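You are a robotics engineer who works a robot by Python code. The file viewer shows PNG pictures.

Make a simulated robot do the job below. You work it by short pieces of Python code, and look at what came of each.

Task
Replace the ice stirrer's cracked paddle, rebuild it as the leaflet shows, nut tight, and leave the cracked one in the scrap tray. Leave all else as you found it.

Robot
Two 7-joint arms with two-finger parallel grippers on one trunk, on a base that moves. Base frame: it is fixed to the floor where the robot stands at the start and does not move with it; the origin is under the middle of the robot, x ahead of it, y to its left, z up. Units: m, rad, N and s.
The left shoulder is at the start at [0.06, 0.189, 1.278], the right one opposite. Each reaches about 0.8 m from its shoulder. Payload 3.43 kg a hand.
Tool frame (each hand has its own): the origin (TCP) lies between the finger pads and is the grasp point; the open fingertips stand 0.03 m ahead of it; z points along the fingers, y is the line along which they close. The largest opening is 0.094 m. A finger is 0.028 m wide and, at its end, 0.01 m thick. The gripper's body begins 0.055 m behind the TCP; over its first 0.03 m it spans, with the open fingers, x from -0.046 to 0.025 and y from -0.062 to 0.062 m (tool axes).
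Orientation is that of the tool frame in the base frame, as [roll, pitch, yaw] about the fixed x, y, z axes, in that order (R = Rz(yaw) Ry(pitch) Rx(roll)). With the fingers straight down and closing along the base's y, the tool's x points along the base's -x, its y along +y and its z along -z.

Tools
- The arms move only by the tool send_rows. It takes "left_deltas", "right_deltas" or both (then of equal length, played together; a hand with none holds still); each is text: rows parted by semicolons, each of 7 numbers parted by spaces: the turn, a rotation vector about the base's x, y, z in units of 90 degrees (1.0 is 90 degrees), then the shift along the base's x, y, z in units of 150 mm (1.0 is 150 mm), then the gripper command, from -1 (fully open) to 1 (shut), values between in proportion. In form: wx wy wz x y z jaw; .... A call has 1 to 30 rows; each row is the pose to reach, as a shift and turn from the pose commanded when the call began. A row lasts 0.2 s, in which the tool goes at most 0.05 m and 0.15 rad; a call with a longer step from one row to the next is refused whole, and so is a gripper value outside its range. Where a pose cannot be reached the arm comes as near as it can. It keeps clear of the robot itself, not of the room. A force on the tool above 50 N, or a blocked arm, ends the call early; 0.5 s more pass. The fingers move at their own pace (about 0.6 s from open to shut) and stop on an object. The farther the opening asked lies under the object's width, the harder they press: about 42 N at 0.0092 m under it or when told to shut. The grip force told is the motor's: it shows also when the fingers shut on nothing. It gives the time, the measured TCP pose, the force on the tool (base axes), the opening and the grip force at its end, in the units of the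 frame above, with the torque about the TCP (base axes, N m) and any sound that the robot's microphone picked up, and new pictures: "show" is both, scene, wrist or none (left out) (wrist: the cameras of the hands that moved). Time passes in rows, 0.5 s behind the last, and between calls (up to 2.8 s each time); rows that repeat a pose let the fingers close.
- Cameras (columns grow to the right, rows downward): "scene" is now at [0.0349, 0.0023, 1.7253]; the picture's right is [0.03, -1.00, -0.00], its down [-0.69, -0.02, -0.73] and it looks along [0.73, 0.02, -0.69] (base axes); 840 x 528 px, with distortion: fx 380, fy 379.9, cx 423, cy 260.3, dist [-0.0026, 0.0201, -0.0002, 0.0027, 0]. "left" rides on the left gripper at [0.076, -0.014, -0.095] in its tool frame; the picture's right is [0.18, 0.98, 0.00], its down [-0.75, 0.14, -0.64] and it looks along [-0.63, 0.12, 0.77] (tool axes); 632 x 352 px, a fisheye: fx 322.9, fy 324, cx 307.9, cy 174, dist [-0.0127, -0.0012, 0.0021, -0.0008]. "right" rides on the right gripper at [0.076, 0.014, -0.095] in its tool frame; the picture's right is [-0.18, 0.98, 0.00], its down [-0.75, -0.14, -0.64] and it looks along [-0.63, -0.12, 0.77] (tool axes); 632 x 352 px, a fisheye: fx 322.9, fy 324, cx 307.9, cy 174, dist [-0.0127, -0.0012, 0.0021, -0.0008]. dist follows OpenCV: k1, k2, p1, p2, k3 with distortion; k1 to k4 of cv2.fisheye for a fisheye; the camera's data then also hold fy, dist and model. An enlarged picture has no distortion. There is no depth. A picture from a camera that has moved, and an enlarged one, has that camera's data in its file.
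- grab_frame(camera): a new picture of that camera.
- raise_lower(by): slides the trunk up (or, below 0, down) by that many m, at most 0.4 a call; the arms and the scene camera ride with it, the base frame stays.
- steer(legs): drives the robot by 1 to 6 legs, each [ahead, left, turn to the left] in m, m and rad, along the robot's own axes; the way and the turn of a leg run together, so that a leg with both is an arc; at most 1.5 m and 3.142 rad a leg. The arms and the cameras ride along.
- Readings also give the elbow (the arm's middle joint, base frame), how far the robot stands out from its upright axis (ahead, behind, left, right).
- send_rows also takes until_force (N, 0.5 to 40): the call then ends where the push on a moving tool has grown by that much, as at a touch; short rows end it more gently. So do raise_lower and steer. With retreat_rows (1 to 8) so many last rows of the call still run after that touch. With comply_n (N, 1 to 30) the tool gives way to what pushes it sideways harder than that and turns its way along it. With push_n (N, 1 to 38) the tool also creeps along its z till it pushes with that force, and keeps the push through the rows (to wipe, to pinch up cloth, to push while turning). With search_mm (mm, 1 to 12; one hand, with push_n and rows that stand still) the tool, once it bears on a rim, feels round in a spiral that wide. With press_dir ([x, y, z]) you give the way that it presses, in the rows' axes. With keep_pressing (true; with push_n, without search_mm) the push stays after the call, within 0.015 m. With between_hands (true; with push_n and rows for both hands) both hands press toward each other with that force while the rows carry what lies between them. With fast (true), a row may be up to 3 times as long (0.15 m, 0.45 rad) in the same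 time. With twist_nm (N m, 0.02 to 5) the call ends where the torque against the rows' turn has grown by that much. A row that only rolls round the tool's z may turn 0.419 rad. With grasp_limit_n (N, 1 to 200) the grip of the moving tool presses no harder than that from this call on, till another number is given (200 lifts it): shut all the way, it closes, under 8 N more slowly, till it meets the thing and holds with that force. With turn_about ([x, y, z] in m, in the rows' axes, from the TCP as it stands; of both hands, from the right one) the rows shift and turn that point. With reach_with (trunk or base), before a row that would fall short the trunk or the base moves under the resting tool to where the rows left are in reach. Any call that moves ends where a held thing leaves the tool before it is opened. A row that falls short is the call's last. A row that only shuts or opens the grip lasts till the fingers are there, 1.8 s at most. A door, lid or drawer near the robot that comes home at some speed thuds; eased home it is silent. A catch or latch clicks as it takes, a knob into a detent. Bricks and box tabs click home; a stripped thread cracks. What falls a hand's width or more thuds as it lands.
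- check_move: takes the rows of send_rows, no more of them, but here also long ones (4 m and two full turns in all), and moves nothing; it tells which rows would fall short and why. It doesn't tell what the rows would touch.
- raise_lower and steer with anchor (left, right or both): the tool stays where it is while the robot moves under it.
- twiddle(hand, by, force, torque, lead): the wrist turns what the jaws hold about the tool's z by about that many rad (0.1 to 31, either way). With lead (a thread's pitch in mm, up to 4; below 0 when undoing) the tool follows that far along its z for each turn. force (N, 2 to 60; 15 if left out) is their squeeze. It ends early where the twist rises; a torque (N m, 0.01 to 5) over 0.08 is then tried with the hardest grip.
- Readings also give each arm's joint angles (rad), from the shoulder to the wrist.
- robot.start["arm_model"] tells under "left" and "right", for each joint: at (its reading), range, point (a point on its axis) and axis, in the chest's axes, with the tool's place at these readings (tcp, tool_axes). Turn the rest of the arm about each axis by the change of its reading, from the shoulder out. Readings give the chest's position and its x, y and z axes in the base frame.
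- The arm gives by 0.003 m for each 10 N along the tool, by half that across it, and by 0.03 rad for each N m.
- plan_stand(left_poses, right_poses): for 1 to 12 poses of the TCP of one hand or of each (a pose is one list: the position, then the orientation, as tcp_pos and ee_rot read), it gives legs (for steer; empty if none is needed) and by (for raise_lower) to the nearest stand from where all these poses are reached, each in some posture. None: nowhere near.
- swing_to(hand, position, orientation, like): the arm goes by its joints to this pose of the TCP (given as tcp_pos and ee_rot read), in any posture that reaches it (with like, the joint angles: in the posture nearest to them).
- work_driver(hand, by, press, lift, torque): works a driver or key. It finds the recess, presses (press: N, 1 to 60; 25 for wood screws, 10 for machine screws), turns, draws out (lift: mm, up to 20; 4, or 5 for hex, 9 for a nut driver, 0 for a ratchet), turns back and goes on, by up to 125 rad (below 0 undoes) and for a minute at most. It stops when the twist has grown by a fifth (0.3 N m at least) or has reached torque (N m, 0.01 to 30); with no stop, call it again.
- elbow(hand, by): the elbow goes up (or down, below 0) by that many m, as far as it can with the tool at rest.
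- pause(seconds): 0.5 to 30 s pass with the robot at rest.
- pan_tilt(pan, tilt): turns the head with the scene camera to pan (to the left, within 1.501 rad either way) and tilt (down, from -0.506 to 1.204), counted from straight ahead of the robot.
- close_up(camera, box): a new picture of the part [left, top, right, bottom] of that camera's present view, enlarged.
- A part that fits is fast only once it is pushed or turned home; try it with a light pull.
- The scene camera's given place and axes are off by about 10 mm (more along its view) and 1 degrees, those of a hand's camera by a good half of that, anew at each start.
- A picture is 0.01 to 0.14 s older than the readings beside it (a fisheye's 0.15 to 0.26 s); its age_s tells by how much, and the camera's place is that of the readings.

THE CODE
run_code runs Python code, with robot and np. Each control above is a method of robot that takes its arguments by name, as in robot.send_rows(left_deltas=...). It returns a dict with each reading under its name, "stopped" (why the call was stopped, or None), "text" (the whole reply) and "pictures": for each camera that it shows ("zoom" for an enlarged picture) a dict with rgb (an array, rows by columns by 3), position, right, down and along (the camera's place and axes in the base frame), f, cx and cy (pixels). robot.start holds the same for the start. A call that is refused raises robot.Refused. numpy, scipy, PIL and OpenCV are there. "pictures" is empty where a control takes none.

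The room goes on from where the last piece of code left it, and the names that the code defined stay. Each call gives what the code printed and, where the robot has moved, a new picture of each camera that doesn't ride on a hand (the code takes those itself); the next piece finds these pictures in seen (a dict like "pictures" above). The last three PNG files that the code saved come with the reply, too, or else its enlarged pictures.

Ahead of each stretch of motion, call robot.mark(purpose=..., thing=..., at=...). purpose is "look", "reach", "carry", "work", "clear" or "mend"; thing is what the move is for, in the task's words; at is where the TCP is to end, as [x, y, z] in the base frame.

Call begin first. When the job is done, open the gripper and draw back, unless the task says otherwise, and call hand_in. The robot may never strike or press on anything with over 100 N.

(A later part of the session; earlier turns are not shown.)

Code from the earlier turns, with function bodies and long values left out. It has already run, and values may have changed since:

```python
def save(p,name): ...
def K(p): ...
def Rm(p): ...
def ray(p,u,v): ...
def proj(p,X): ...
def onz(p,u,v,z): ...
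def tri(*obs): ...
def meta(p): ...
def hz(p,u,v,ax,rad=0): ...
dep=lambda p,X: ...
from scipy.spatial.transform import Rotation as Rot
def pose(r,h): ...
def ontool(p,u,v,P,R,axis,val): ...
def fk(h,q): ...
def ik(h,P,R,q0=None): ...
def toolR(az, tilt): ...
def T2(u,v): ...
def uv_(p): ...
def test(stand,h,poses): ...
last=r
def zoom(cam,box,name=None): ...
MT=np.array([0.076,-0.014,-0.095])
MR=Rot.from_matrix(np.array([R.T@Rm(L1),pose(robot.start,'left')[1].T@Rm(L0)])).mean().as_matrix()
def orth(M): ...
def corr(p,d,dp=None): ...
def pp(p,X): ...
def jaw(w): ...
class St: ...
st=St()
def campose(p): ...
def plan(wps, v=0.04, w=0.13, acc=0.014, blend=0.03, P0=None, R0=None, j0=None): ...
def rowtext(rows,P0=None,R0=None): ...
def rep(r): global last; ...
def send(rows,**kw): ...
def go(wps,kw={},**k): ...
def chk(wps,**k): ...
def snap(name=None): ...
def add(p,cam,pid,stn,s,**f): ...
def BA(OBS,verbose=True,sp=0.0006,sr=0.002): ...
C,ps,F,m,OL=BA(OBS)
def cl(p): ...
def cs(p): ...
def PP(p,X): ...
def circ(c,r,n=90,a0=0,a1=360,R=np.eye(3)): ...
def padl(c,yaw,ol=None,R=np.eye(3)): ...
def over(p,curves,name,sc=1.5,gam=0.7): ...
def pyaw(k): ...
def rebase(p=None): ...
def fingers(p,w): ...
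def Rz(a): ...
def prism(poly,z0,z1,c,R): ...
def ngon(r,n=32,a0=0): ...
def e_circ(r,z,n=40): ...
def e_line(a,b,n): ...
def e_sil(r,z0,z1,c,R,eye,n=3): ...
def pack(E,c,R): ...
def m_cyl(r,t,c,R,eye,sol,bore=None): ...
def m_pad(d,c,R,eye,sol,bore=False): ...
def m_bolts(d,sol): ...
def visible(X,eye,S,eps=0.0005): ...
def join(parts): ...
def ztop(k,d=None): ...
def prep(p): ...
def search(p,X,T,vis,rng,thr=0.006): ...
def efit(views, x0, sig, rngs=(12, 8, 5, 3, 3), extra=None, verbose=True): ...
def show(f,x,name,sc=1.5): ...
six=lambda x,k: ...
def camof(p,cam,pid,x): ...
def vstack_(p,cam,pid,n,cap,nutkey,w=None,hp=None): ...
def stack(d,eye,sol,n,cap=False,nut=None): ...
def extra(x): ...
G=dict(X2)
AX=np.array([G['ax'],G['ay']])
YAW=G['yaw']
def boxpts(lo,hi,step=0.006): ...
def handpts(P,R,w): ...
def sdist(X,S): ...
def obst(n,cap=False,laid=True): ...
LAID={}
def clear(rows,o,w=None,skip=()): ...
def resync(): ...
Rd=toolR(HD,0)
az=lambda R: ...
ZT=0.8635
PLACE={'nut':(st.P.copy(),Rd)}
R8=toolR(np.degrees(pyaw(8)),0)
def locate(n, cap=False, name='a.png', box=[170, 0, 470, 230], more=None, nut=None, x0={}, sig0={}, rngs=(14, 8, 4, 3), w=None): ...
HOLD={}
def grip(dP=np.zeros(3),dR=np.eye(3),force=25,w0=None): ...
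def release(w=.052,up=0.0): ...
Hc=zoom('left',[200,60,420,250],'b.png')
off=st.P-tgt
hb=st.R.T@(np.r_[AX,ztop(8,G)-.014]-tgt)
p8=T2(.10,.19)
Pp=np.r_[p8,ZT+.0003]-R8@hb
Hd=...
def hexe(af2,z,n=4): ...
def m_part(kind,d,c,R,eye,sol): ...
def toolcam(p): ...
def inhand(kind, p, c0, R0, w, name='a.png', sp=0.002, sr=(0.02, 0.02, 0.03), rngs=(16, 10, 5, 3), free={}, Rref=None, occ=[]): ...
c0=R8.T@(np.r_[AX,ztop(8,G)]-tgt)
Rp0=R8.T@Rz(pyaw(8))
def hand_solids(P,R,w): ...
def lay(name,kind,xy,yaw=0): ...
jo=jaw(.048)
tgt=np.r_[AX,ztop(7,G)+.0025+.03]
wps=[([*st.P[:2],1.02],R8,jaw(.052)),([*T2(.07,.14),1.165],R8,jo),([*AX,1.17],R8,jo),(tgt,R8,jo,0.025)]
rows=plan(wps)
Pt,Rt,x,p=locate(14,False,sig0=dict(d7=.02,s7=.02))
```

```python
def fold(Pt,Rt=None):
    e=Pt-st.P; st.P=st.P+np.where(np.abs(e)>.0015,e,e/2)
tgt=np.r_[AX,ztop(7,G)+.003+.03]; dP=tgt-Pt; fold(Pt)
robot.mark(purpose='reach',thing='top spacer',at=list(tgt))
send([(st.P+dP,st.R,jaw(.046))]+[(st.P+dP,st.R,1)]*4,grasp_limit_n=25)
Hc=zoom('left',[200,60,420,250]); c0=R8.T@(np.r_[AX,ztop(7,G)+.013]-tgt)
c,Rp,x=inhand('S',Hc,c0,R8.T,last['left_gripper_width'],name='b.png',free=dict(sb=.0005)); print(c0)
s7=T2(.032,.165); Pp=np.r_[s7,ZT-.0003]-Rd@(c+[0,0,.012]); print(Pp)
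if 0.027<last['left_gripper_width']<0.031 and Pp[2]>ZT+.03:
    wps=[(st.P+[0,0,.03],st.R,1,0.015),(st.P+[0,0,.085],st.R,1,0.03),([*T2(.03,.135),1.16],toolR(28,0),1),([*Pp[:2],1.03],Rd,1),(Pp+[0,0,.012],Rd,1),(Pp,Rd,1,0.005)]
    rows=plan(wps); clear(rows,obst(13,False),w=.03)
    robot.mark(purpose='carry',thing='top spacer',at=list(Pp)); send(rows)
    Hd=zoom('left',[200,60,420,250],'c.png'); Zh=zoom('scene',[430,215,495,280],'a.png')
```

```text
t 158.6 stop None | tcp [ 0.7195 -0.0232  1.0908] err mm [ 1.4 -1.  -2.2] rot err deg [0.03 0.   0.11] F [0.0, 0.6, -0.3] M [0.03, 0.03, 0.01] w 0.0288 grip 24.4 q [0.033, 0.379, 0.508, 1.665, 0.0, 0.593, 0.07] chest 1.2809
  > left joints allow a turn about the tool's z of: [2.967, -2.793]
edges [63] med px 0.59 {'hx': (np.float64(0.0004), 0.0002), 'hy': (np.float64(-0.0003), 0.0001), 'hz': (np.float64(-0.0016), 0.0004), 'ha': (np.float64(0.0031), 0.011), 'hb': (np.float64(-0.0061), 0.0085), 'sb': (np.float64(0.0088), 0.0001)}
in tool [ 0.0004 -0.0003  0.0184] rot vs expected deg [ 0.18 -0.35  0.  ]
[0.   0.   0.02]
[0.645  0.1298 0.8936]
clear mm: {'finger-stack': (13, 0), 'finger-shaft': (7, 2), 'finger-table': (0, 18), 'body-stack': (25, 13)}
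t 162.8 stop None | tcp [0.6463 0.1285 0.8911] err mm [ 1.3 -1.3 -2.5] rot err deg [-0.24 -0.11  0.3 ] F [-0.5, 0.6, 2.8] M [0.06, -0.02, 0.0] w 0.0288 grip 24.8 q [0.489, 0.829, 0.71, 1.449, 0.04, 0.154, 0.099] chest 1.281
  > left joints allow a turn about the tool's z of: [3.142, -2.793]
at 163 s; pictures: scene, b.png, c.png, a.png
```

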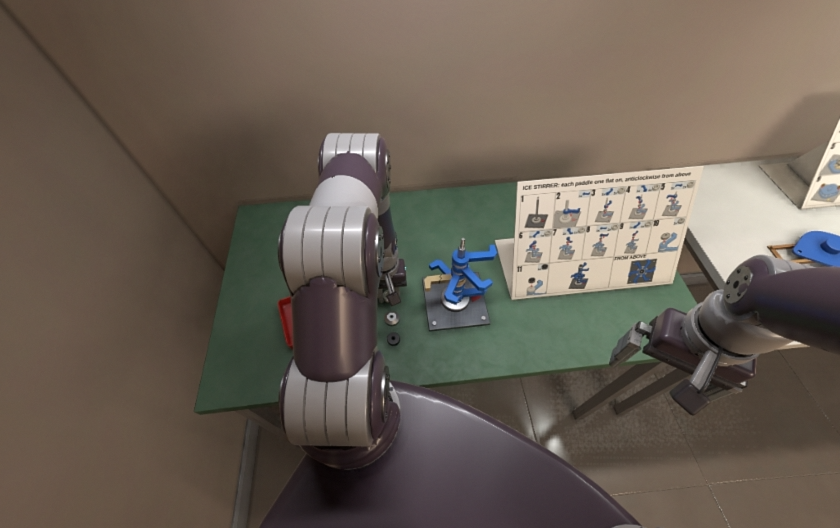

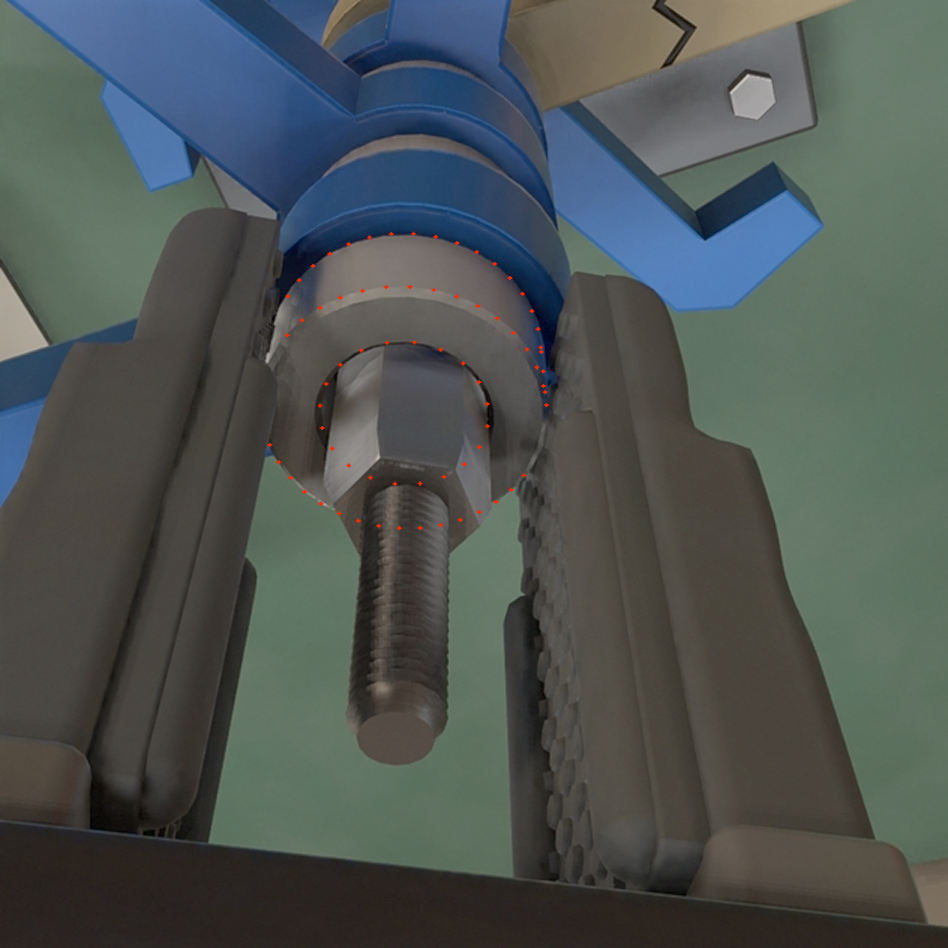

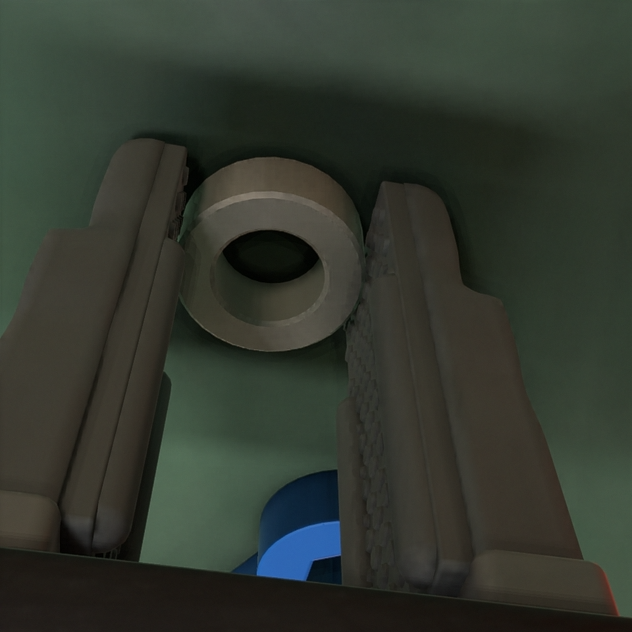

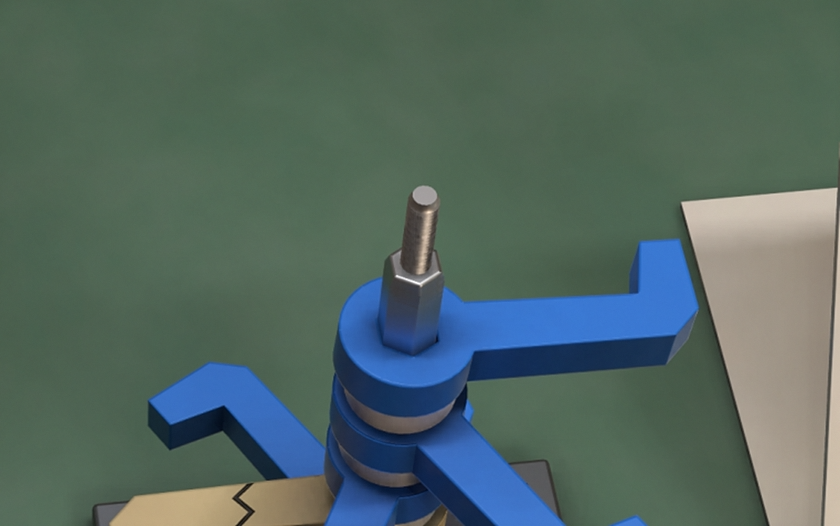

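```python
def track(Pt=None,g=0.35):
    if Pt is None:
        p=robot.grab_frame(camera='left')['pictures']['left']; Pt=(campose(p)[0]+pose(last,'left')[0])/2
    st.P=st.P+g*(Pt-st.P); return Pt
st.P=st.P+[.0006,-.0005,-.0018]
robot.mark(purpose='clear',thing='top spacer',at=list(st.P)); release(.046,up=.0007); PLACE['S7']=(st.P.copy(),st.R.copy()); print(track())
lay('S7','S',s7); jo=jaw(.052); R7=toolR(np.degrees(pyaw(7))-360,0)
tgt=np.r_[AX,ztop(7,G)-.014+.003+.03]
wps=[([*st.P[:2],1.03],Rd,jaw(.046)),([*T2(.03,.13),1.165],toolR(5,0),jo),([*AX,1.17],toolR(-45,0),jo),([*AX,1.125],R7,jo),(tgt,R7,jo,0.02)]
rows=plan(wps); clear(rows,obst(13,False))
robot.mark(purpose='reach',thing='second paddle from the top',at=list(tgt)); send(rows)
G['d7']=.04
Pt,Rt,x,p=locate(13,False,sig0=dict(d7=.02,s7=.02,d6=.01),x0=dict(d6=0))
```

```text
t 163.5 stop None | tcp [0.6444 0.129  0.8908] err mm [-1.2 -0.3 -1.7] rot err deg [-0.31 -0.02  0.3 ] F [-0.2, 0.1, 0.5] M [-0.01, 0.02, -0.01] w 0.046 grip 0.0 q [0.49, 0.831, 0.71, 1.449, 0.033, 0.155, 0.105] chest 1.28
  > left joints allow a turn about the tool's z of: [3.142, -2.793]
[0.6447 0.1293 0.8905]
clear mm: {'finger-stack': (8, 19), 'finger-shaft': (16, 15), 'finger-S7': (8, 0), 'finger-table': (8, 0), 'body-stack': (24, 1), 'body-shaft': (14, 20)}
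t 168.2 stop None | tcp [ 0.7183 -0.0218  1.0789] err mm [ 0.6  0.3 -0.1] rot err deg [-0.17  0.13  0.28] F [0.3, -0.1, 0.0] M [0.0, -0.01, 0.01] w 0.0508 grip 0.0 q [0.038, 0.393, 0.531, 1.656, 0.005, 0.564, -0.983] chest 1.2803
  > left joints allow a turn about the tool's z of: [1.92, -3.84]
edges [507] med px 0.45 {'qx': (np.float64(0.0011), 0.0002), 'qy': (np.float64(-0.0017), 0.0002), 'qz': (np.float64(-0.0005), 0.0002), 'qa': (np.float64(-0.0007), 0.0009), 'qb': (np.float64(-0.0005), 0.0008), 'qc': (np.float64(0.0006), 0.0009), 'd7': (np.float64(0.0458), 0.0038), 's7': (np.float64(0.0008), 0.0025), 'd6': (np.float64(-0.0013), 0.0074)}
true tcp [ 0.7177 -0.0224  1.0797] minus cmd mm [ 0.05 -0.32  0.7 ] deg [-0.15  0.    0.39]
at 168 s; pictures: scene, a.png
```

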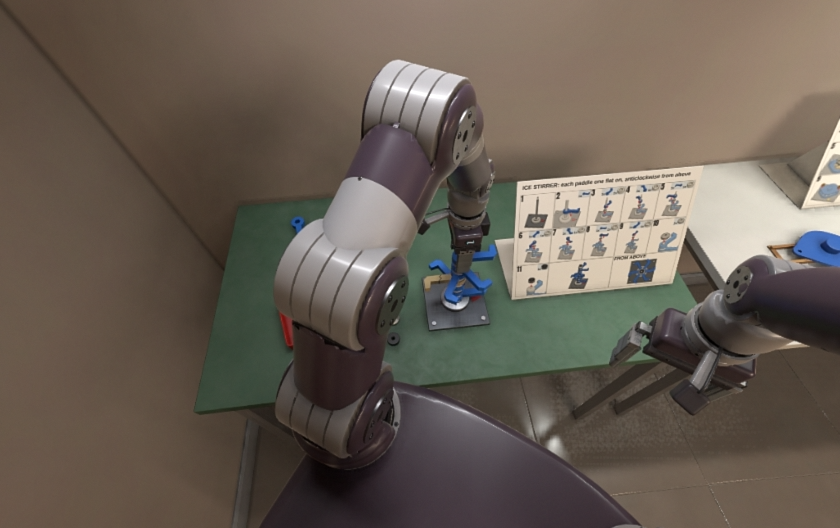

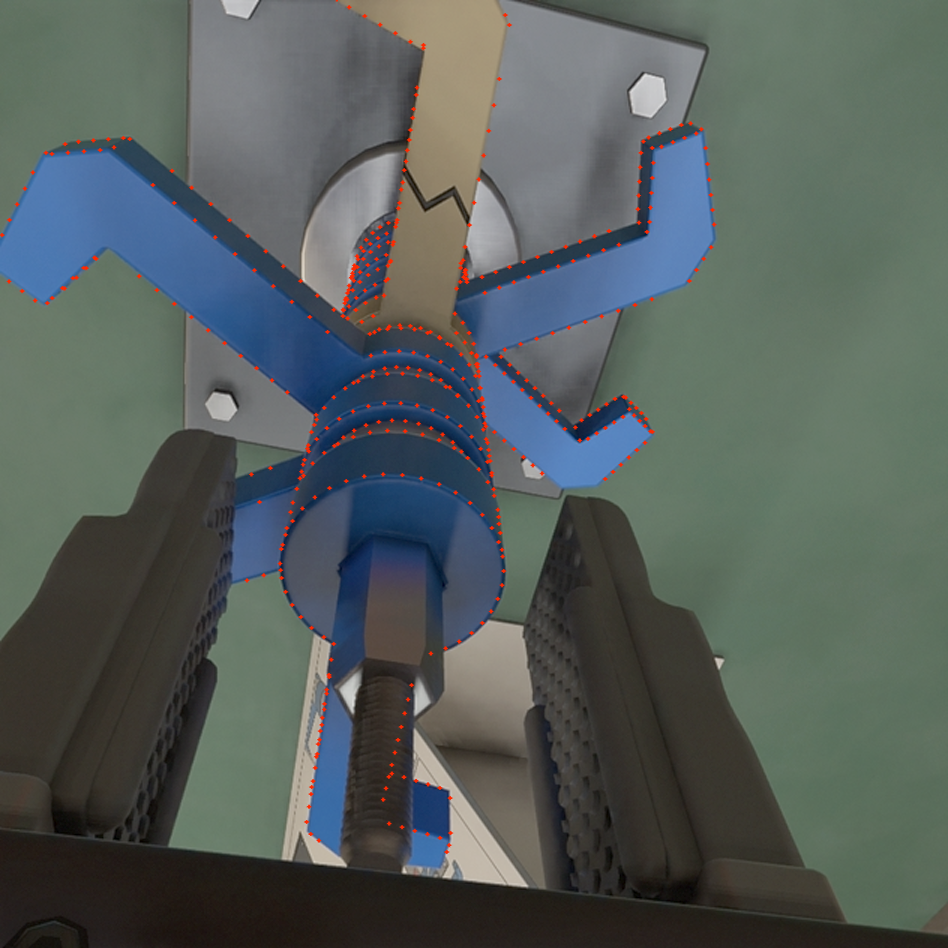

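```python
ZT=0.8617
dP=tgt-Pt; track(Pt,.5)
robot.mark(purpose='reach',thing='second paddle from the top',at=list(tgt)); grip(dP)
Hc=zoom('left',[200,60,420,250]); c0=R7.T@(np.r_[AX,ztop(7,G)+.0008]-tgt); Rp0=R7.T@Rz(pyaw(7))@Rot.from_rotvec([0,.045,0]).as_matrix()
shaft_occ=lambda P,R:[prism(ngon(.0085,6,YAW),.87,1.091,R.T@(np.r_[AX,0]-P),R.T),prism(ngon(.0045,12),1.09,1.119,R.T@(np.r_[AX,0]-P),R.T)]
c,Rp,x=inhand('P',Hc,c0,Rp0,last['left_gripper_width'],name='b.png',occ=shaft_occ(tgt,R7)); print(c0)
def level(R,Rp,frac=1.0):
    # tool orientation that makes the held part level, keeping its yaw
    n=R@Rp[:,2]; ax_=np.cross(n,[0,0,1.]); return Rot.from_rotvec(ax_*frac).as_matrix()@R
Rl=level(st.R,Rp); ch=c-Rp[:,2]*.007; cw=st.P+st.R@ch; print('level by',np.degrees(Rot.from_matrix(Rl@st.R.T).as_rotvec()))
cb=c-Rp[:,2]*.014
p7=T2(.15,.30); Pp=np.r_[p7,ZT]-Rl@cb; print(Pp,'lowest finger',handpts(Pp,Rl,.035)['finger'][:,2].min()-ZT)
Pp[2]+=max(0,ZT+.0003-handpts(Pp,Rl,.035)['finger'][:,2].min())
at=lambda c_,R:np.array(c_)-R@ch
if 0.032<last['left_gripper_width']<0.038:
    wps=[(at(cw+[0,0,.012],Rl),Rl,1,0.01),(at(cw+[0,0,.045],Rl),Rl,1,0.015),(at(cw+[0,0,.10],Rl),Rl,1,0.03),([*T2(.10,.22),1.15],Rl,1),([*Pp[:2],1.02],Rl,1),(Pp+[0,0,.012],Rl,1),(Pp,Rl,1,0.005)]
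    rows=plan(wps); clear(rows,obst(12,False),w=.036); chk(wps)
    robot.mark(purpose='carry',thing='second paddle from the top',at=list(Pp)); send(rows)
    Hd=zoom('left',[200,60,420,250],'c.png'); Zh=zoom('scene',[430,215,495,280],'a.png')
```

```text
t 169.9 stop None | tcp [ 0.718  -0.0227  1.0783] err mm [ 0.3 -0.8 -0.3] rot err deg [-0.39  0.33  0.34] F [0.5, -1.0, -0.8] M [-0.04, -0.04, 0.01] w 0.0348 grip 24.3 q [0.04, 0.398, 0.531, 1.651, 0.009, 0.565, -0.988] chest 1.2803
  > left joints allow a turn about the tool's z of: [1.92, -3.84]
edges [79] med px 0.59 {'hx': (np.float64(-0.0004), 0.0002), 'hy': (np.float64(-0.0006), 0.0001), 'hz': (np.float64(-0.0002), 0.0004), 'ha': (np.float64(0.0101), 0.0078), 'hb': (np.float64(0.0024), 0.0045), 'hc': (np.float64(-0.0038), 0.002)}
in tool [-0.0004 -0.0006  0.018 ] rot vs expected deg [ 0.58  0.14 -0.22]
[0.     0.     0.0182]
level by [-2.5222 -1.1573  0.    ]
[0.6586 0.3096 0.8937] lowest finger 0.001084995574161085
clear mm: {'finger-stack': (9, 0), 'finger-shaft': (9, 0), 'finger-table': (1, 23), 'body-shaft': (20, 0)}
24 rows: every row is in reach
t 175.0 stop None | tcp [0.6594 0.3094 0.8919] err mm [ 0.8 -0.2 -1.8] rot err deg [0.23 0.21 0.44] F [0.7, 0.5, 1.3] M [0.01, -0.04, 0.01] w 0.0348 grip 24.6 q [0.829, 1.164, 0.414, 0.995, 0.072, 0.588, -1.829] chest 1.2808
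  > left joints allow a turn about the tool's z of: [1.047, -4.712]
at 175 s; pictures: scene, b.png, c.png, a.png
```

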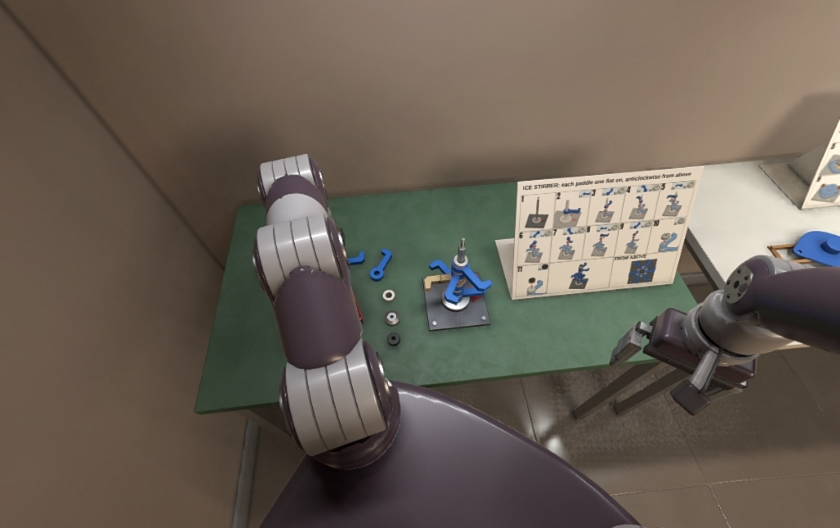

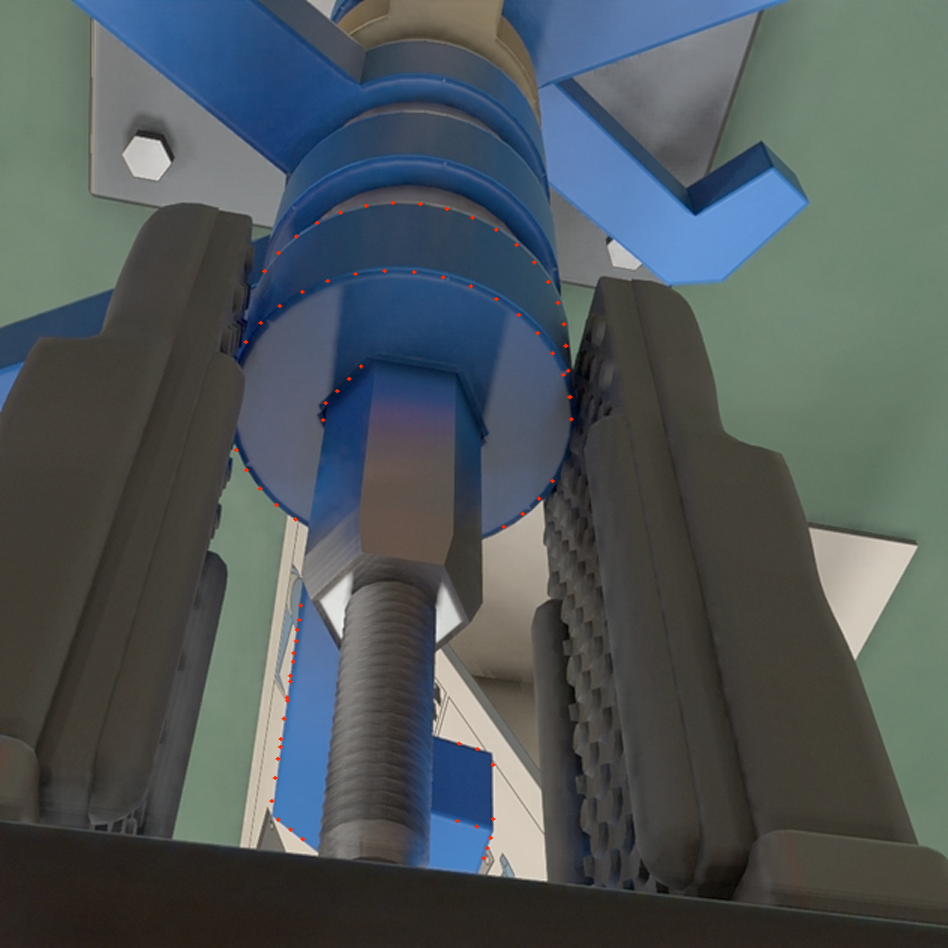

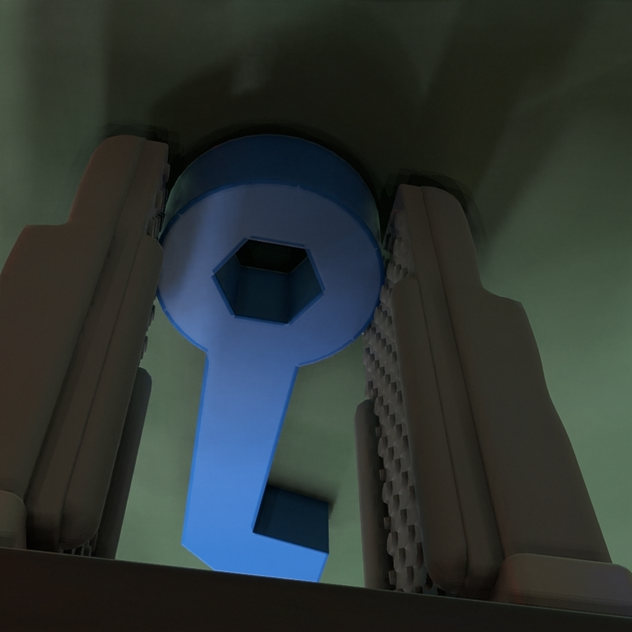

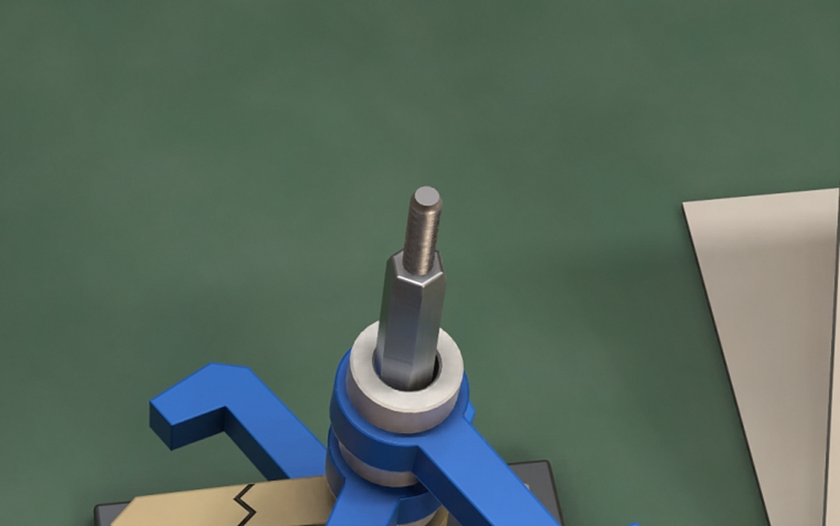

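```python
KC=np.array([.014,0,.03])
def tiltpose(xy,zb,azd,up=.0025,ahead=.001,tilt=45):
    R=toolR(azd,tilt); a=np.radians(azd); return np.r_[np.array(xy)+ahead*np.array([np.cos(a),np.sin(a)]),zb+up]-R@KC,R
def simq(rows,every=2):
    cp=np.array(last['chest position']); Rb=np.array(last['chest axes']).T; q=np.array(last['left_joint angles']); out=[]
    for i,(P,R,j) in enumerate(rows):
        q2,ep,er=ik('left',Rb.T@(P-cp),Rb.T@R,q); out.append(q2)
        if i%every==0 or i==len(rows)-1 or ep>1: print(i,np.round(q2,2),'step',round(np.abs(q2-q).max(),2),round(ep,1),round(er,1))
        q=q2
    return out
def Rmix(plane,tilt,yaw):
    a=np.radians(plane); return Rot.from_rotvec(np.radians(tilt)*np.array([np.sin(a),-np.cos(a),0])).as_matrix()@toolR(yaw,0)
print(np.abs(Rmix(45,45,45)-toolR(45,45)).max())
AZ6=45; tgt,Rt6=tiltpose(AX,ztop(6,G)+.001,AZ6); jo=jaw(.052)
back=lambda azd,d:-d*np.array([np.cos(np.radians(azd)),np.sin(np.radians(azd)),0])
P0=st.P.copy()
wps=[(P0+[0,0,.04],st.R,jo),(P0+[-.005,-.03,.12],Rmix(46,12,-25),jo),(P0+[-.015,-.07,.2],Rmix(43,28,10),jo),(P0+[-.025,-.12,.26],Rmix(38,42,36),jo),([.655,.03,1.17],toolR(35,45),jo),(tgt+back(AZ6,.055)+[0,0,.09],Rt6,jo),(tgt+back(AZ6,.035)+[0,0,.02],Rt6,jo),(tgt,Rt6,jo,.015)]
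lay('P7','P',p7,pyaw(7))
rows=plan(wps); clear(rows,obst(12,False)); chk(wps); qs=simq(rows)
```

```text
5.551115123125783e-17
clear mm: {'finger-stack': (8, 28), 'finger-shaft': (17, 28), 'finger-P7': (-3, 0), 'finger-table': (11, 0), 'body-shaft': (15, 28)}
29 rows: left hand would fall short: row 14, 15, 16, 17, 18, 19, 20, 21, 22, 23, 24, 25, 26, 27, 28, 29 (row 14: joint 2 at its end (1 is at the shoulder); short by 0.006 m and 0.035 rad; another posture of the arm reaches the last pose; with reach_with the robot looks for a place from which the rows are in reach)
0 [ 0.83  1.14  0.41  1.01  0.08  0.6  -1.84] step 0.02 0.0 0.0
2 [ 0.82  0.96  0.46  1.15  0.09  0.55 -1.76] step 0.1 0.0 0.0
4 [ 0.8   0.76  0.53  1.34  0.08  0.38 -1.5 ] step 0.14 0.0 0.0
6 [ 0.77  0.58  0.59  1.5   0.02  0.24 -1.19] step 0.14 0.0 0.0
8 [ 0.76  0.41  0.66  1.62  0.21  0.11 -1.13] step 0.11 0.0 0.0
10 [ 0.73  0.18  0.83  1.67  0.39  0.02 -1.06] step 0.11 0.0 0.0
12 [ 0.71  0.07  0.8   1.85 -0.1  -0.12 -0.33] step 0.67 0.0 0.0
14 [ 0.67 -0.08  0.82  2.   -0.05 -0.26 -0.12] step 0.08 0.0 0.0
16 [ 0.5  -0.19  0.8   2.15  0.26 -0.38 -0.17] step 0.22 0.0 0.0
18 [ 0.15 -0.17  0.69  2.3   0.71 -0.5  -0.31] step 0.22 0.0 0.0
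20 [-0.25 -0.03  0.56  2.32  1.21 -0.64 -0.4 ] step 0.28 0.0 0.0
22 [-0.51  0.18  0.48  2.18  1.6  -0.75 -0.44] step 0.13 0.0 0.0
24 [-0.46  0.29  0.61  2.06  1.41 -0.74 -0.24] step 0.08 0.0 0.0
26 [-0.39  0.35  0.65  1.99  1.31 -0.74 -0.2 ] step 0.05 0.0 0.0
28 [-0.34  0.39  0.67  1.95  1.25 -0.73 -0.19] step 0.02 0.0 0.0
at 175 s; pictures: scene
```

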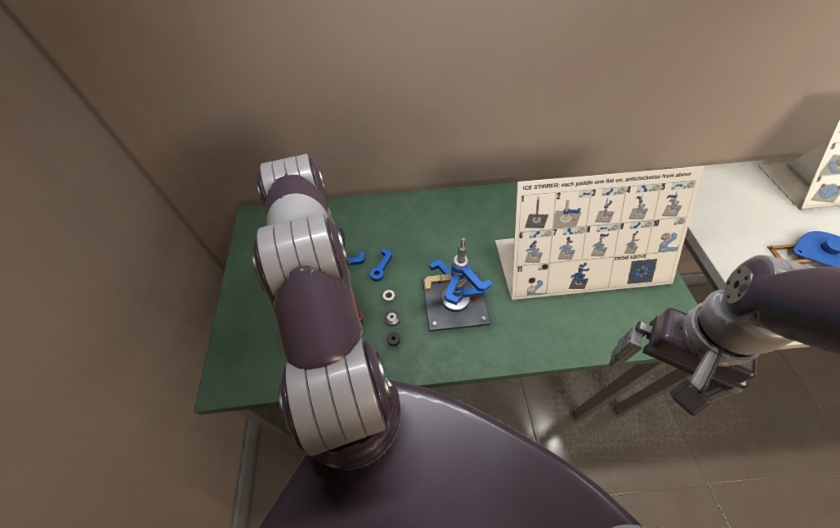

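```python
SH=np.array([.336,-.042])
def polar(pl,r,z): return np.r_[SH+r*np.array([np.cos(np.radians(pl)),np.sin(np.radians(pl))]),z]
print(np.linalg.norm(P0[:2]-SH),np.degrees(np.arctan2(*(P0[:2]-SH)[::-1])))
def var(rad,zs,pls,yaws,tilts):
    return [(P0+[0,0,.04],st.R,jo)]+[(polar(p_,r_,z_),Rmix(p_,t_,y_),jo) for p_,r_,z_,y_,t_ in zip(pls,rad,zs,yaws,tilts)]+[(tgt+back(AZ6,.045)+[0,0,.10],Rt6,jo),(tgt+back(AZ6,.03)+[0,0,.02],Rt6,jo),(tgt,Rt6,jo,.015)]
cands=dict(
 a=var([.475,.475,.475,.46],[1.0,1.06,1.11,1.16],[46,43,38,28],[-25,0,25,28],[12,26,42,48]),
 b=var([.47,.46,.45,.43],[.98,1.02,1.06,1.14],[47,45,42,30],[-25,5,35,30],[14,30,46,50]),
 c=var([.48,.50,.51,.48],[1.0,1.06,1.11,1.16],[46,42,36,24],[-25,0,25,28],[12,28,46,50]),
)
for k,w_ in cands.items():
    print(k); chk(w_)
qs=simq(plan(cands['a']))
```

```text
0.4771742327598804 47.459134042839494
a
29 rows: left hand would fall short: row 16, 17 (row 16: joint 2 at its end (1 is at the shoulder); short by 0.03 m and 0.07 rad; another posture of the arm reaches the last pose; with reach_with the robot looks for a place from which the rows are in reach)
b
31 rows: left hand would fall short: row 15, 16, 17, 18, 19, 20, 21, 22, 23, 24, 25, 26, 27, 28, 29, 30 (row 15: joint 3, 7 at its end (1 is at the shoulder); short by 0.006 m and 0.07 rad; another posture of the arm reaches the last pose; with reach_with the robot looks for a place from which the rows are in reach)
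c
30 rows: left hand would fall short: row 17, 18, 19, 20, 21, 22, 23, 24, 25, 26, 27, 28, 29, 30 (row 17: joint 2, 3 at its end (1 is at the shoulder); short by 0.02 m and 0.035 rad; another posture of the arm reaches the last pose; with reach_with the robot looks for a place from which the rows are in reach)
0 [ 0.83  1.14  0.41  1.01  0.08  0.6  -1.84] step 0.03 0.0 0.0
2 [ 0.82  0.98  0.45  1.13  0.09  0.56 -1.75] step 0.09 0.0 0.0
4 [ 0.8   0.82  0.51  1.27  0.07  0.41 -1.49] step 0.14 0.0 0.0
6 [ 0.78  0.67  0.55  1.39  0.03  0.27 -1.19] step 0.12 0.0 0.0
8 [ 0.75  0.54  0.59  1.51  0.12  0.13 -1.03] step 0.09 0.0 0.0
10 [ 0.72  0.54  0.42  1.75 -0.17 -0.07 -0.49] step 0.36 0.0 0.0
12 [ 0.68  0.45  0.46  1.84 -0.09 -0.24 -0.32] step 0.09 0.0 0.0
14 [ 0.6   0.36  0.48  1.92 -0.   -0.38 -0.16] step 0.09 0.0 0.0
16 [ 0.44  0.23  0.49  2.03  0.07 -0.44 -0.04] step 0.09 0.0 0.0
18 [ 0.16  0.17  0.44  2.21  0.62 -0.54 -0.25] step 0.27 0.0 0.0
20 [-0.18  0.19  0.34  2.31  1.14 -0.64 -0.38] step 0.26 0.0 0.0
22 [-0.48  0.27  0.26  2.29  1.58 -0.73 -0.46] step 0.19 0.0 0.0
24 [-0.45  0.4   0.41  2.19  1.37 -0.74 -0.21] step 0.11 0.0 0.0
26 [-0.39  0.47  0.46  2.12  1.26 -0.75 -0.13] step 0.05 0.0 0.0
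28 [-0.34  0.51  0.47  2.07  1.2  -0.75 -0.12] step 0.02 0.0 0.0
at 175 s; pictures: scene
```

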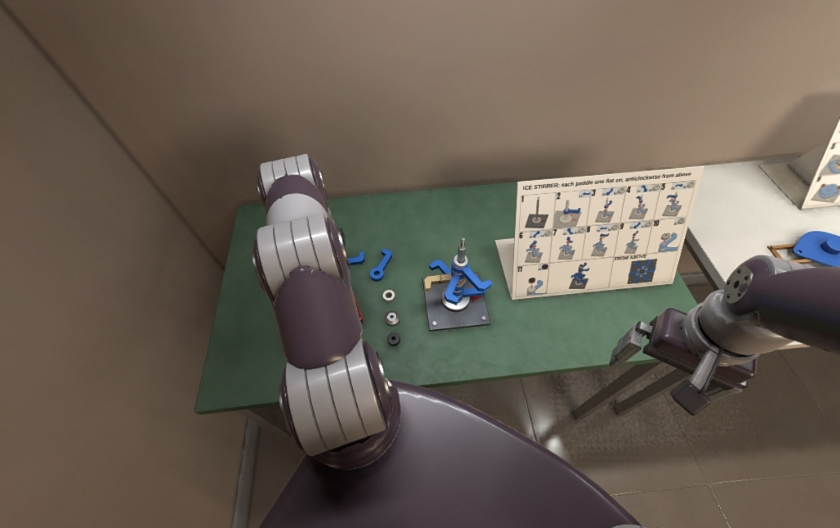

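```python
def like(P,R,q0):
    cp=np.array(last['chest position']); Rb=np.array(last['chest axes']).T; q,ep,er=ik('left',Rb.T@(P-cp),Rb.T@R,np.array(q0)); print('like',np.round(q,2),round(ep,1),round(er,1)); return q
def jpath(q0,q1,j,n=20):
    cp=np.array(last['chest position']); Rb=np.array(last['chest axes']).T; out=[]
    for t in np.linspace(0,1,n):
        p_,r_,_=fk('left',q0+(q1-q0)*t); out.append((cp+Rb@p_,Rb@r_,j))
    return out
def swing(P,R,q):
    r=robot.swing_to(hand='left',position=[float(a) for a in P],orientation=[float(a) for a in Rot.from_matrix(R).as_euler('xyz')],like=[float(a) for a in q])
    if r['stopped']: st.P,st.R=pose(r,'left')
    else: st.P,st.R=np.array(P),R
    rep(r); return r
robot.mark(purpose='clear',thing='second paddle from the top',at=list(st.P+[0,0,.07]))
release(.052); PLACE['P7']=(st.P.copy(),st.R.copy()); print(track())
go([(st.P+[0,0,.07],st.R,jo)])
Pm=polar(22,.41,1.13); Rm_=toolR(32,45); q1=like(Pm,Rm_,[.3,.3,.5,2.1,.3,-.5,-.1]); rows=jpath(np.array(last['left_joint angles']),q1,jo)
print(np.array([r_[0] for r_ in rows])[::3]); clear(rows,obst(12,False))
```

```text
t 176.0 stop None | tcp [0.6592 0.309  0.8927] err mm [ 0.6 -0.6 -1. ] rot err deg [-0.05  0.29  0.31] F [-0.2, -0.4, -1.0] M [0.01, 0.0, -0.03] w 0.0517 grip 0.1 q [0.829, 1.168, 0.412, 0.991, 0.073, 0.59, -1.829] chest 1.2807
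  > left joints allow a turn about the tool's z of: [1.047, -4.712]
[0.6581 0.3094 0.8922]
t 177.4 stop None | tcp [0.661  0.3095 0.9627] err mm [ 2.6 -0.  -0.5] rot err deg [0.11 0.26 0.37] F [-0.8, -0.5, 0.2] M [0.01, -0.01, 0.03] w 0.0517 grip 0.1 q [0.827, 0.969, 0.421, 1.117, 0.066, 0.656, -1.82] chest 1.2807
  > left joints allow a turn about the tool's z of: [1.047, -4.712]
like [ 0.27  0.24  0.5   2.16  0.38 -0.56 -0.13] 0.0 0.0
[[0.6587 0.3105 0.9626]
 [0.692  0.2808 0.9839]
 [0.7168 0.2481 1.0077]
 [0.7321 0.2141 1.0337]
 [0.738  0.1806 1.0613]
 [0.7345 0.1489 1.0901]
 [0.7221 0.1203 1.1199]]
clear mm: {}
at 177 s; pictures: scene
```

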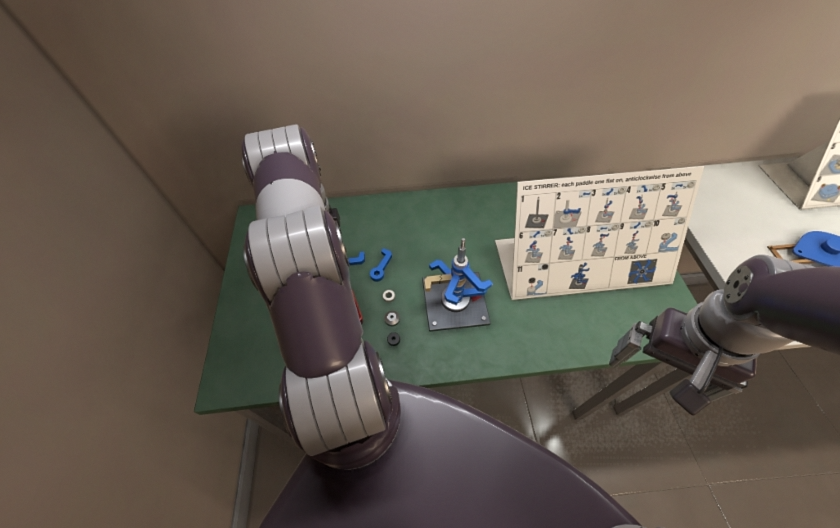

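```python
robot.mark(purpose='reach',thing='second spacer',at=list(tgt))
swing(Pm,Rm_,q1); print(track(g=0)-st.P)
wps=[([.665,.02,1.165],toolR(38,45),jo),(tgt+back(AZ6,.04)+[0,0,.095],Rt6,jo),(tgt+back(AZ6,.03)+[0,0,.02],Rt6,jo),(tgt,Rt6,jo,.015)]
rows=plan(wps); clear(rows,obst(12,False)); chk(wps); snap('a.png');
```

```text
t 179.4 stop None | tcp [0.7166 0.1116 1.13  ] err mm [0.5 0.  0. ] rot err deg [-0.1   0.03  0.23] F [0.4, -0.1, -0.4] M [0.05, -0.03, 0.0] w 0.0517 grip 0.0 q [0.271, 0.202, 0.565, 2.122, 0.379, -0.546, -0.129] chest 1.2842
[ 0.0002 -0.0003  0.0003]
clear mm: {'finger-stack': (8, 11), 'finger-shaft': (13, 4), 'body-shaft': (15, 11)}
12 rows: every row is in reach
cam-implied tcp [0.7161 0.111  1.1305] vs cmd mm [-0.1 -0.6  0.5] [-0.12  0.1   0.23]
at 179 s; pictures: scene, a.png
```

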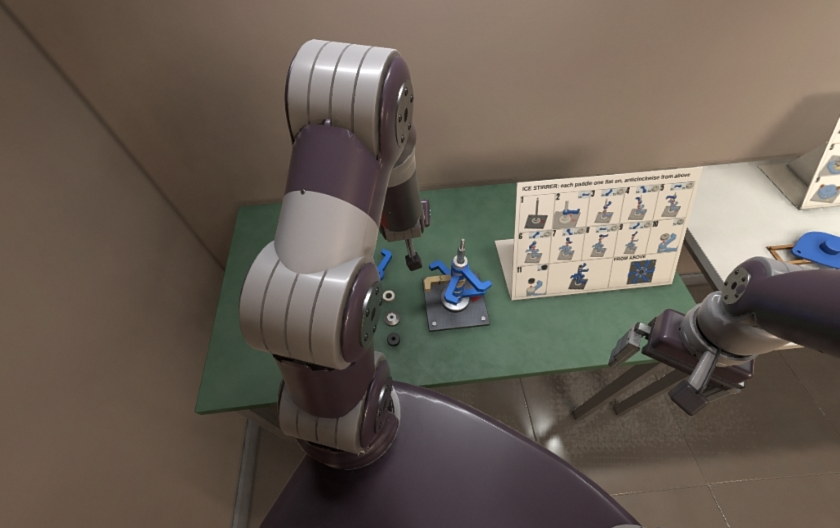

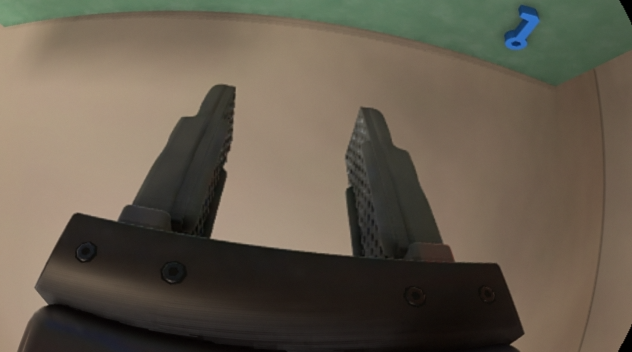

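```python
SP1=zoom('left',[480,0,570,70])
send(rows)
G['d6']=.045
def m_shaft(d,eye,sol,zlo):
    c=np.array([d['ax'],d['ay'],0.]); R=Rz(d['yaw']-np.pi/2); v=ngon(d.get('sh',.007)/np.cos(np.pi/6),6,np.pi/6); zh=d.get('zh',1.0895); zs=d.get('zs',1.1184)
    E=[e_line([*p_,zlo],[*p_,zh-.001],8) for p_ in v]+e_sil(.004,zh,zs-.002,c,R,eye,6)+[e_circ(.003,zs,10)]+hexe(d.get('sh',.007),zh-.001,2)
    return (*pack(E,c,R),[prism(v,.87,zh-.001,c,R),prism(ngon(.004,16),.87,zs-.002,c,R),prism(ngon(.003,16),.87,zs,c,R)] if sol else [])
shaft=lambda zlo:(lambda x,Pt,Rt,eye,sol:[m_shaft(x,eye,sol,zlo)])
Pt,Rt,x,p=locate(12,False,more=shaft(ztop(7,G)-.012),sig0=dict(d6=.02,s6=.02,d5=.01),x0=dict(d5=0))
Zh=zoom('scene',[420,215,520,310],'b.png')
```

```text
t 182.4 stop None | tcp [ 0.7107 -0.0296  1.0706] err mm [ 0.3 -0.2  1.9] rot err deg [-0.13 -0.02  0.14] F [-0.2, 0.2, 0.1] M [0.0, -0.02, 0.0] w 0.0517 grip 0.0 q [-0.333, 0.482, 0.508, 2.056, 1.19, -0.744, -0.12] chest 1.284
  > left joints allow a turn about the tool's z of: [2.967, -3.665]
edges [291] med px 0.64 {'qx': (np.float64(0.0011), 0.0002), 'qy': (np.float64(0.0022), 0.0002), 'qz': (np.float64(0.0006), 0.0002), 'qa': (np.float64(0.0027), 0.001), 'qb': (np.float64(0.0012), 0.0011), 'qc': (np.float64(-0.0004), 0.0013), 'd6': (np.float64(0.0485), 0.0033), 's6': (np.float64(-0.0115), 0.0034), 'd5': (np.float64(0.0096), 0.0031)}
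true tcp [ 0.7113 -0.0268  1.0709] minus cmd mm [0.94 2.54 2.25] deg [0.   0.15 0.04]
at 182 s; pictures: scene, a.png, b.png
```

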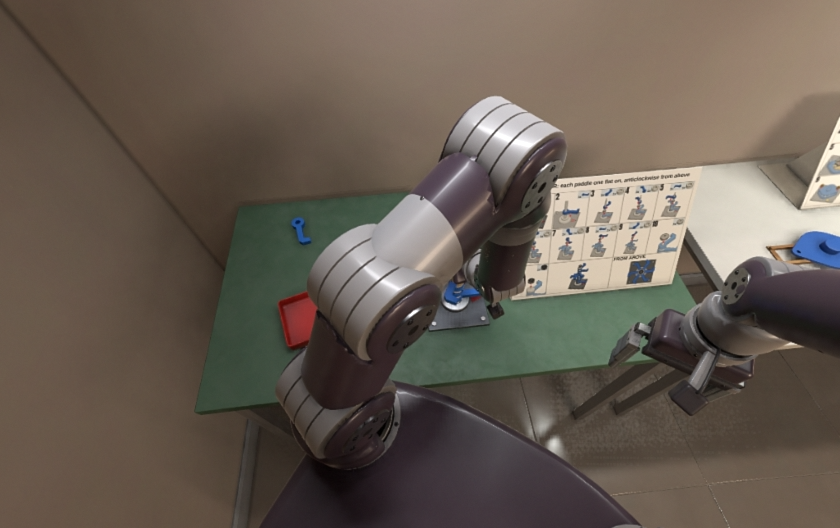

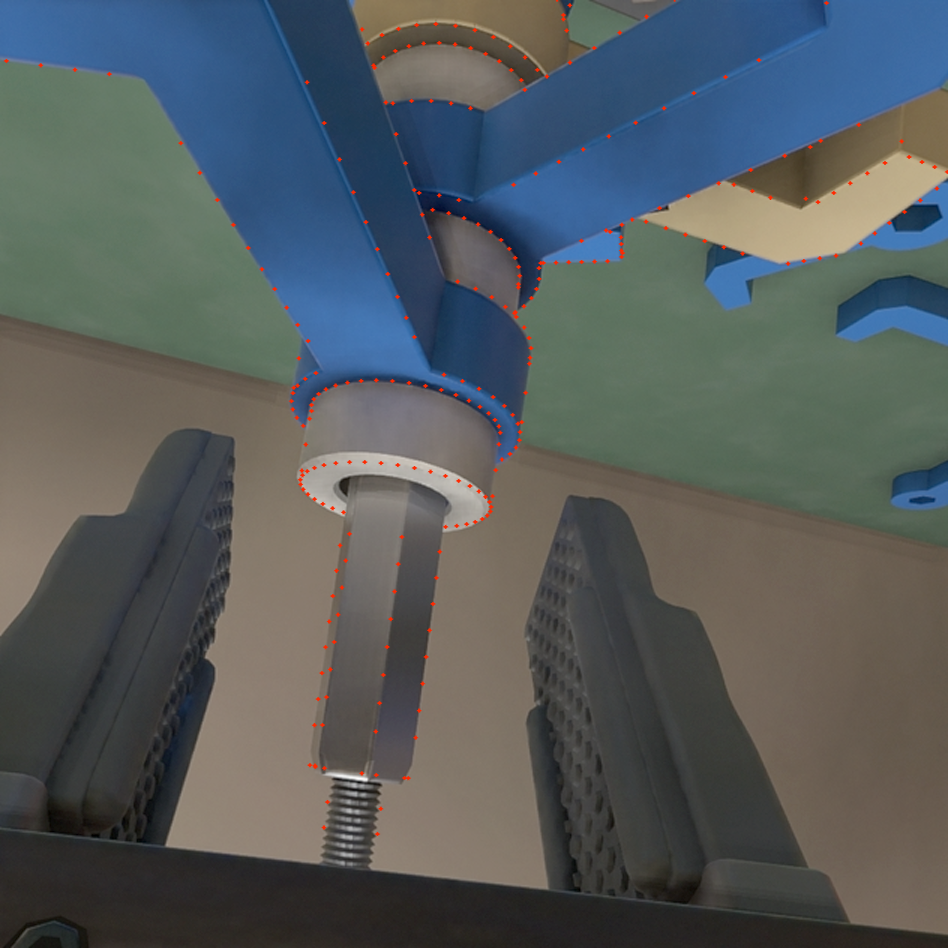

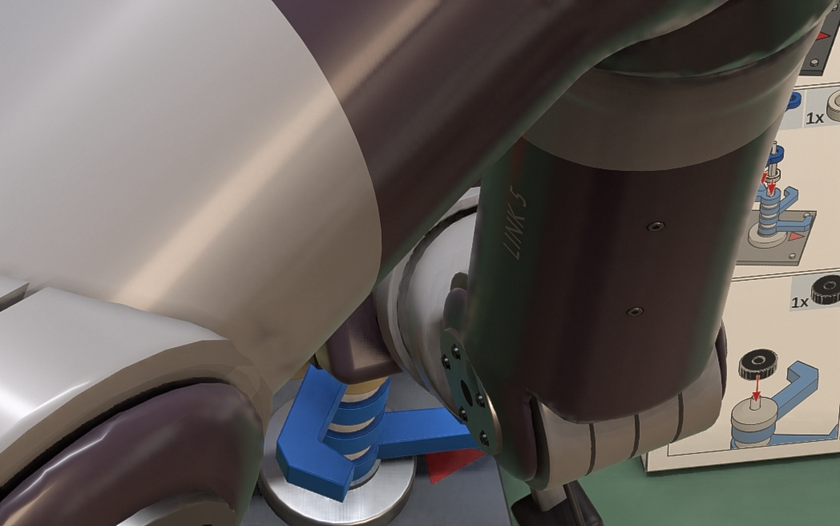

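```python
dP=tgt-Pt; track(Pt,.5)
send([(st.P+dP,st.R,jaw(.044))]+[(st.P+dP,st.R,1)]*4,grasp_limit_n=25)
Pt,Rt,x,p=locate(12,False,more=shaft(ztop(7,G)-.012),sig0=dict(d6=.02,s6=.02,d5=.01,sh=.0005,zh=.001),x0=dict(d5=0,sh=.007,zh=1.0895),name='a.png'); print('off target mm',(Pt-tgt)*1000)
Hc=zoom('left',[230,60,390,200]); c0=Rt.T@(np.r_[AX,ztop(6,G)+.013]-Pt)
c,Rp,x=inhand('S',Hc,c0,Rt.T,last['left_gripper_width'],name='b.png',occ=shaft_occ(Pt,Rt)); print(c0)
```

```text
t 184.8 stop None | tcp [ 0.7096 -0.0327  1.0677] err mm [-0.3 -2.1  0.1] rot err deg [-0.08  0.11  0.04] F [-0.8, -0.2, -0.4] M [0.01, 0.01, -0.02] w 0.0285 grip 23.6 q [-0.344, 0.492, 0.511, 2.049, 1.196, -0.747, -0.115] chest 1.284
  > left joints allow a turn about the tool's z of: [2.967, -3.665]
edges [198] med px 0.56 {'qx': (np.float64(0.0004), 0.0002), 'qy': (np.float64(0.001), 0.0002), 'qz': (np.float64(0.0013), 0.0002), 'qa': (np.float64(-0.0002), 0.0013), 'qb': (np.float64(-0.0004), 0.0012), 'qc': (np.float64(0.0007), 0.0014), 'd6': (np.float64(0.0611), 0.0044), 's6': (np.float64(-0.0154), 0.0044), 'd5': (np.float64(-0.0061), 0.0044), 'sh': (np.float64(0.007), 0.0001), 'zh': (np.float64(1.0897), 0.0002)}
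true tcp [ 0.7091 -0.031   1.0676] minus cmd mm [-0.87 -0.33  0.04] deg [-0.18  0.11  0.05]
off target mm [-1.3376 -1.5978 -1.0865]
edges [55] med px 0.95 {'hx': (np.float64(0.0016), 0.0003), 'hy': (np.float64(-0.0005), 0.0001), 'hz': (np.float64(-0.0018), 0.0005), 'ha': (np.float64(-0.0224), 0.0056), 'hb': (np.float64(-0.0079), 0.0063)}
in tool [ 0.0073 -0.0003  0.0215] rot vs expected deg [-1.29 -0.45  0.  ]
[0.0057 0.0002 0.0233]
at 185 s; pictures: scene, a.png, b.png
```

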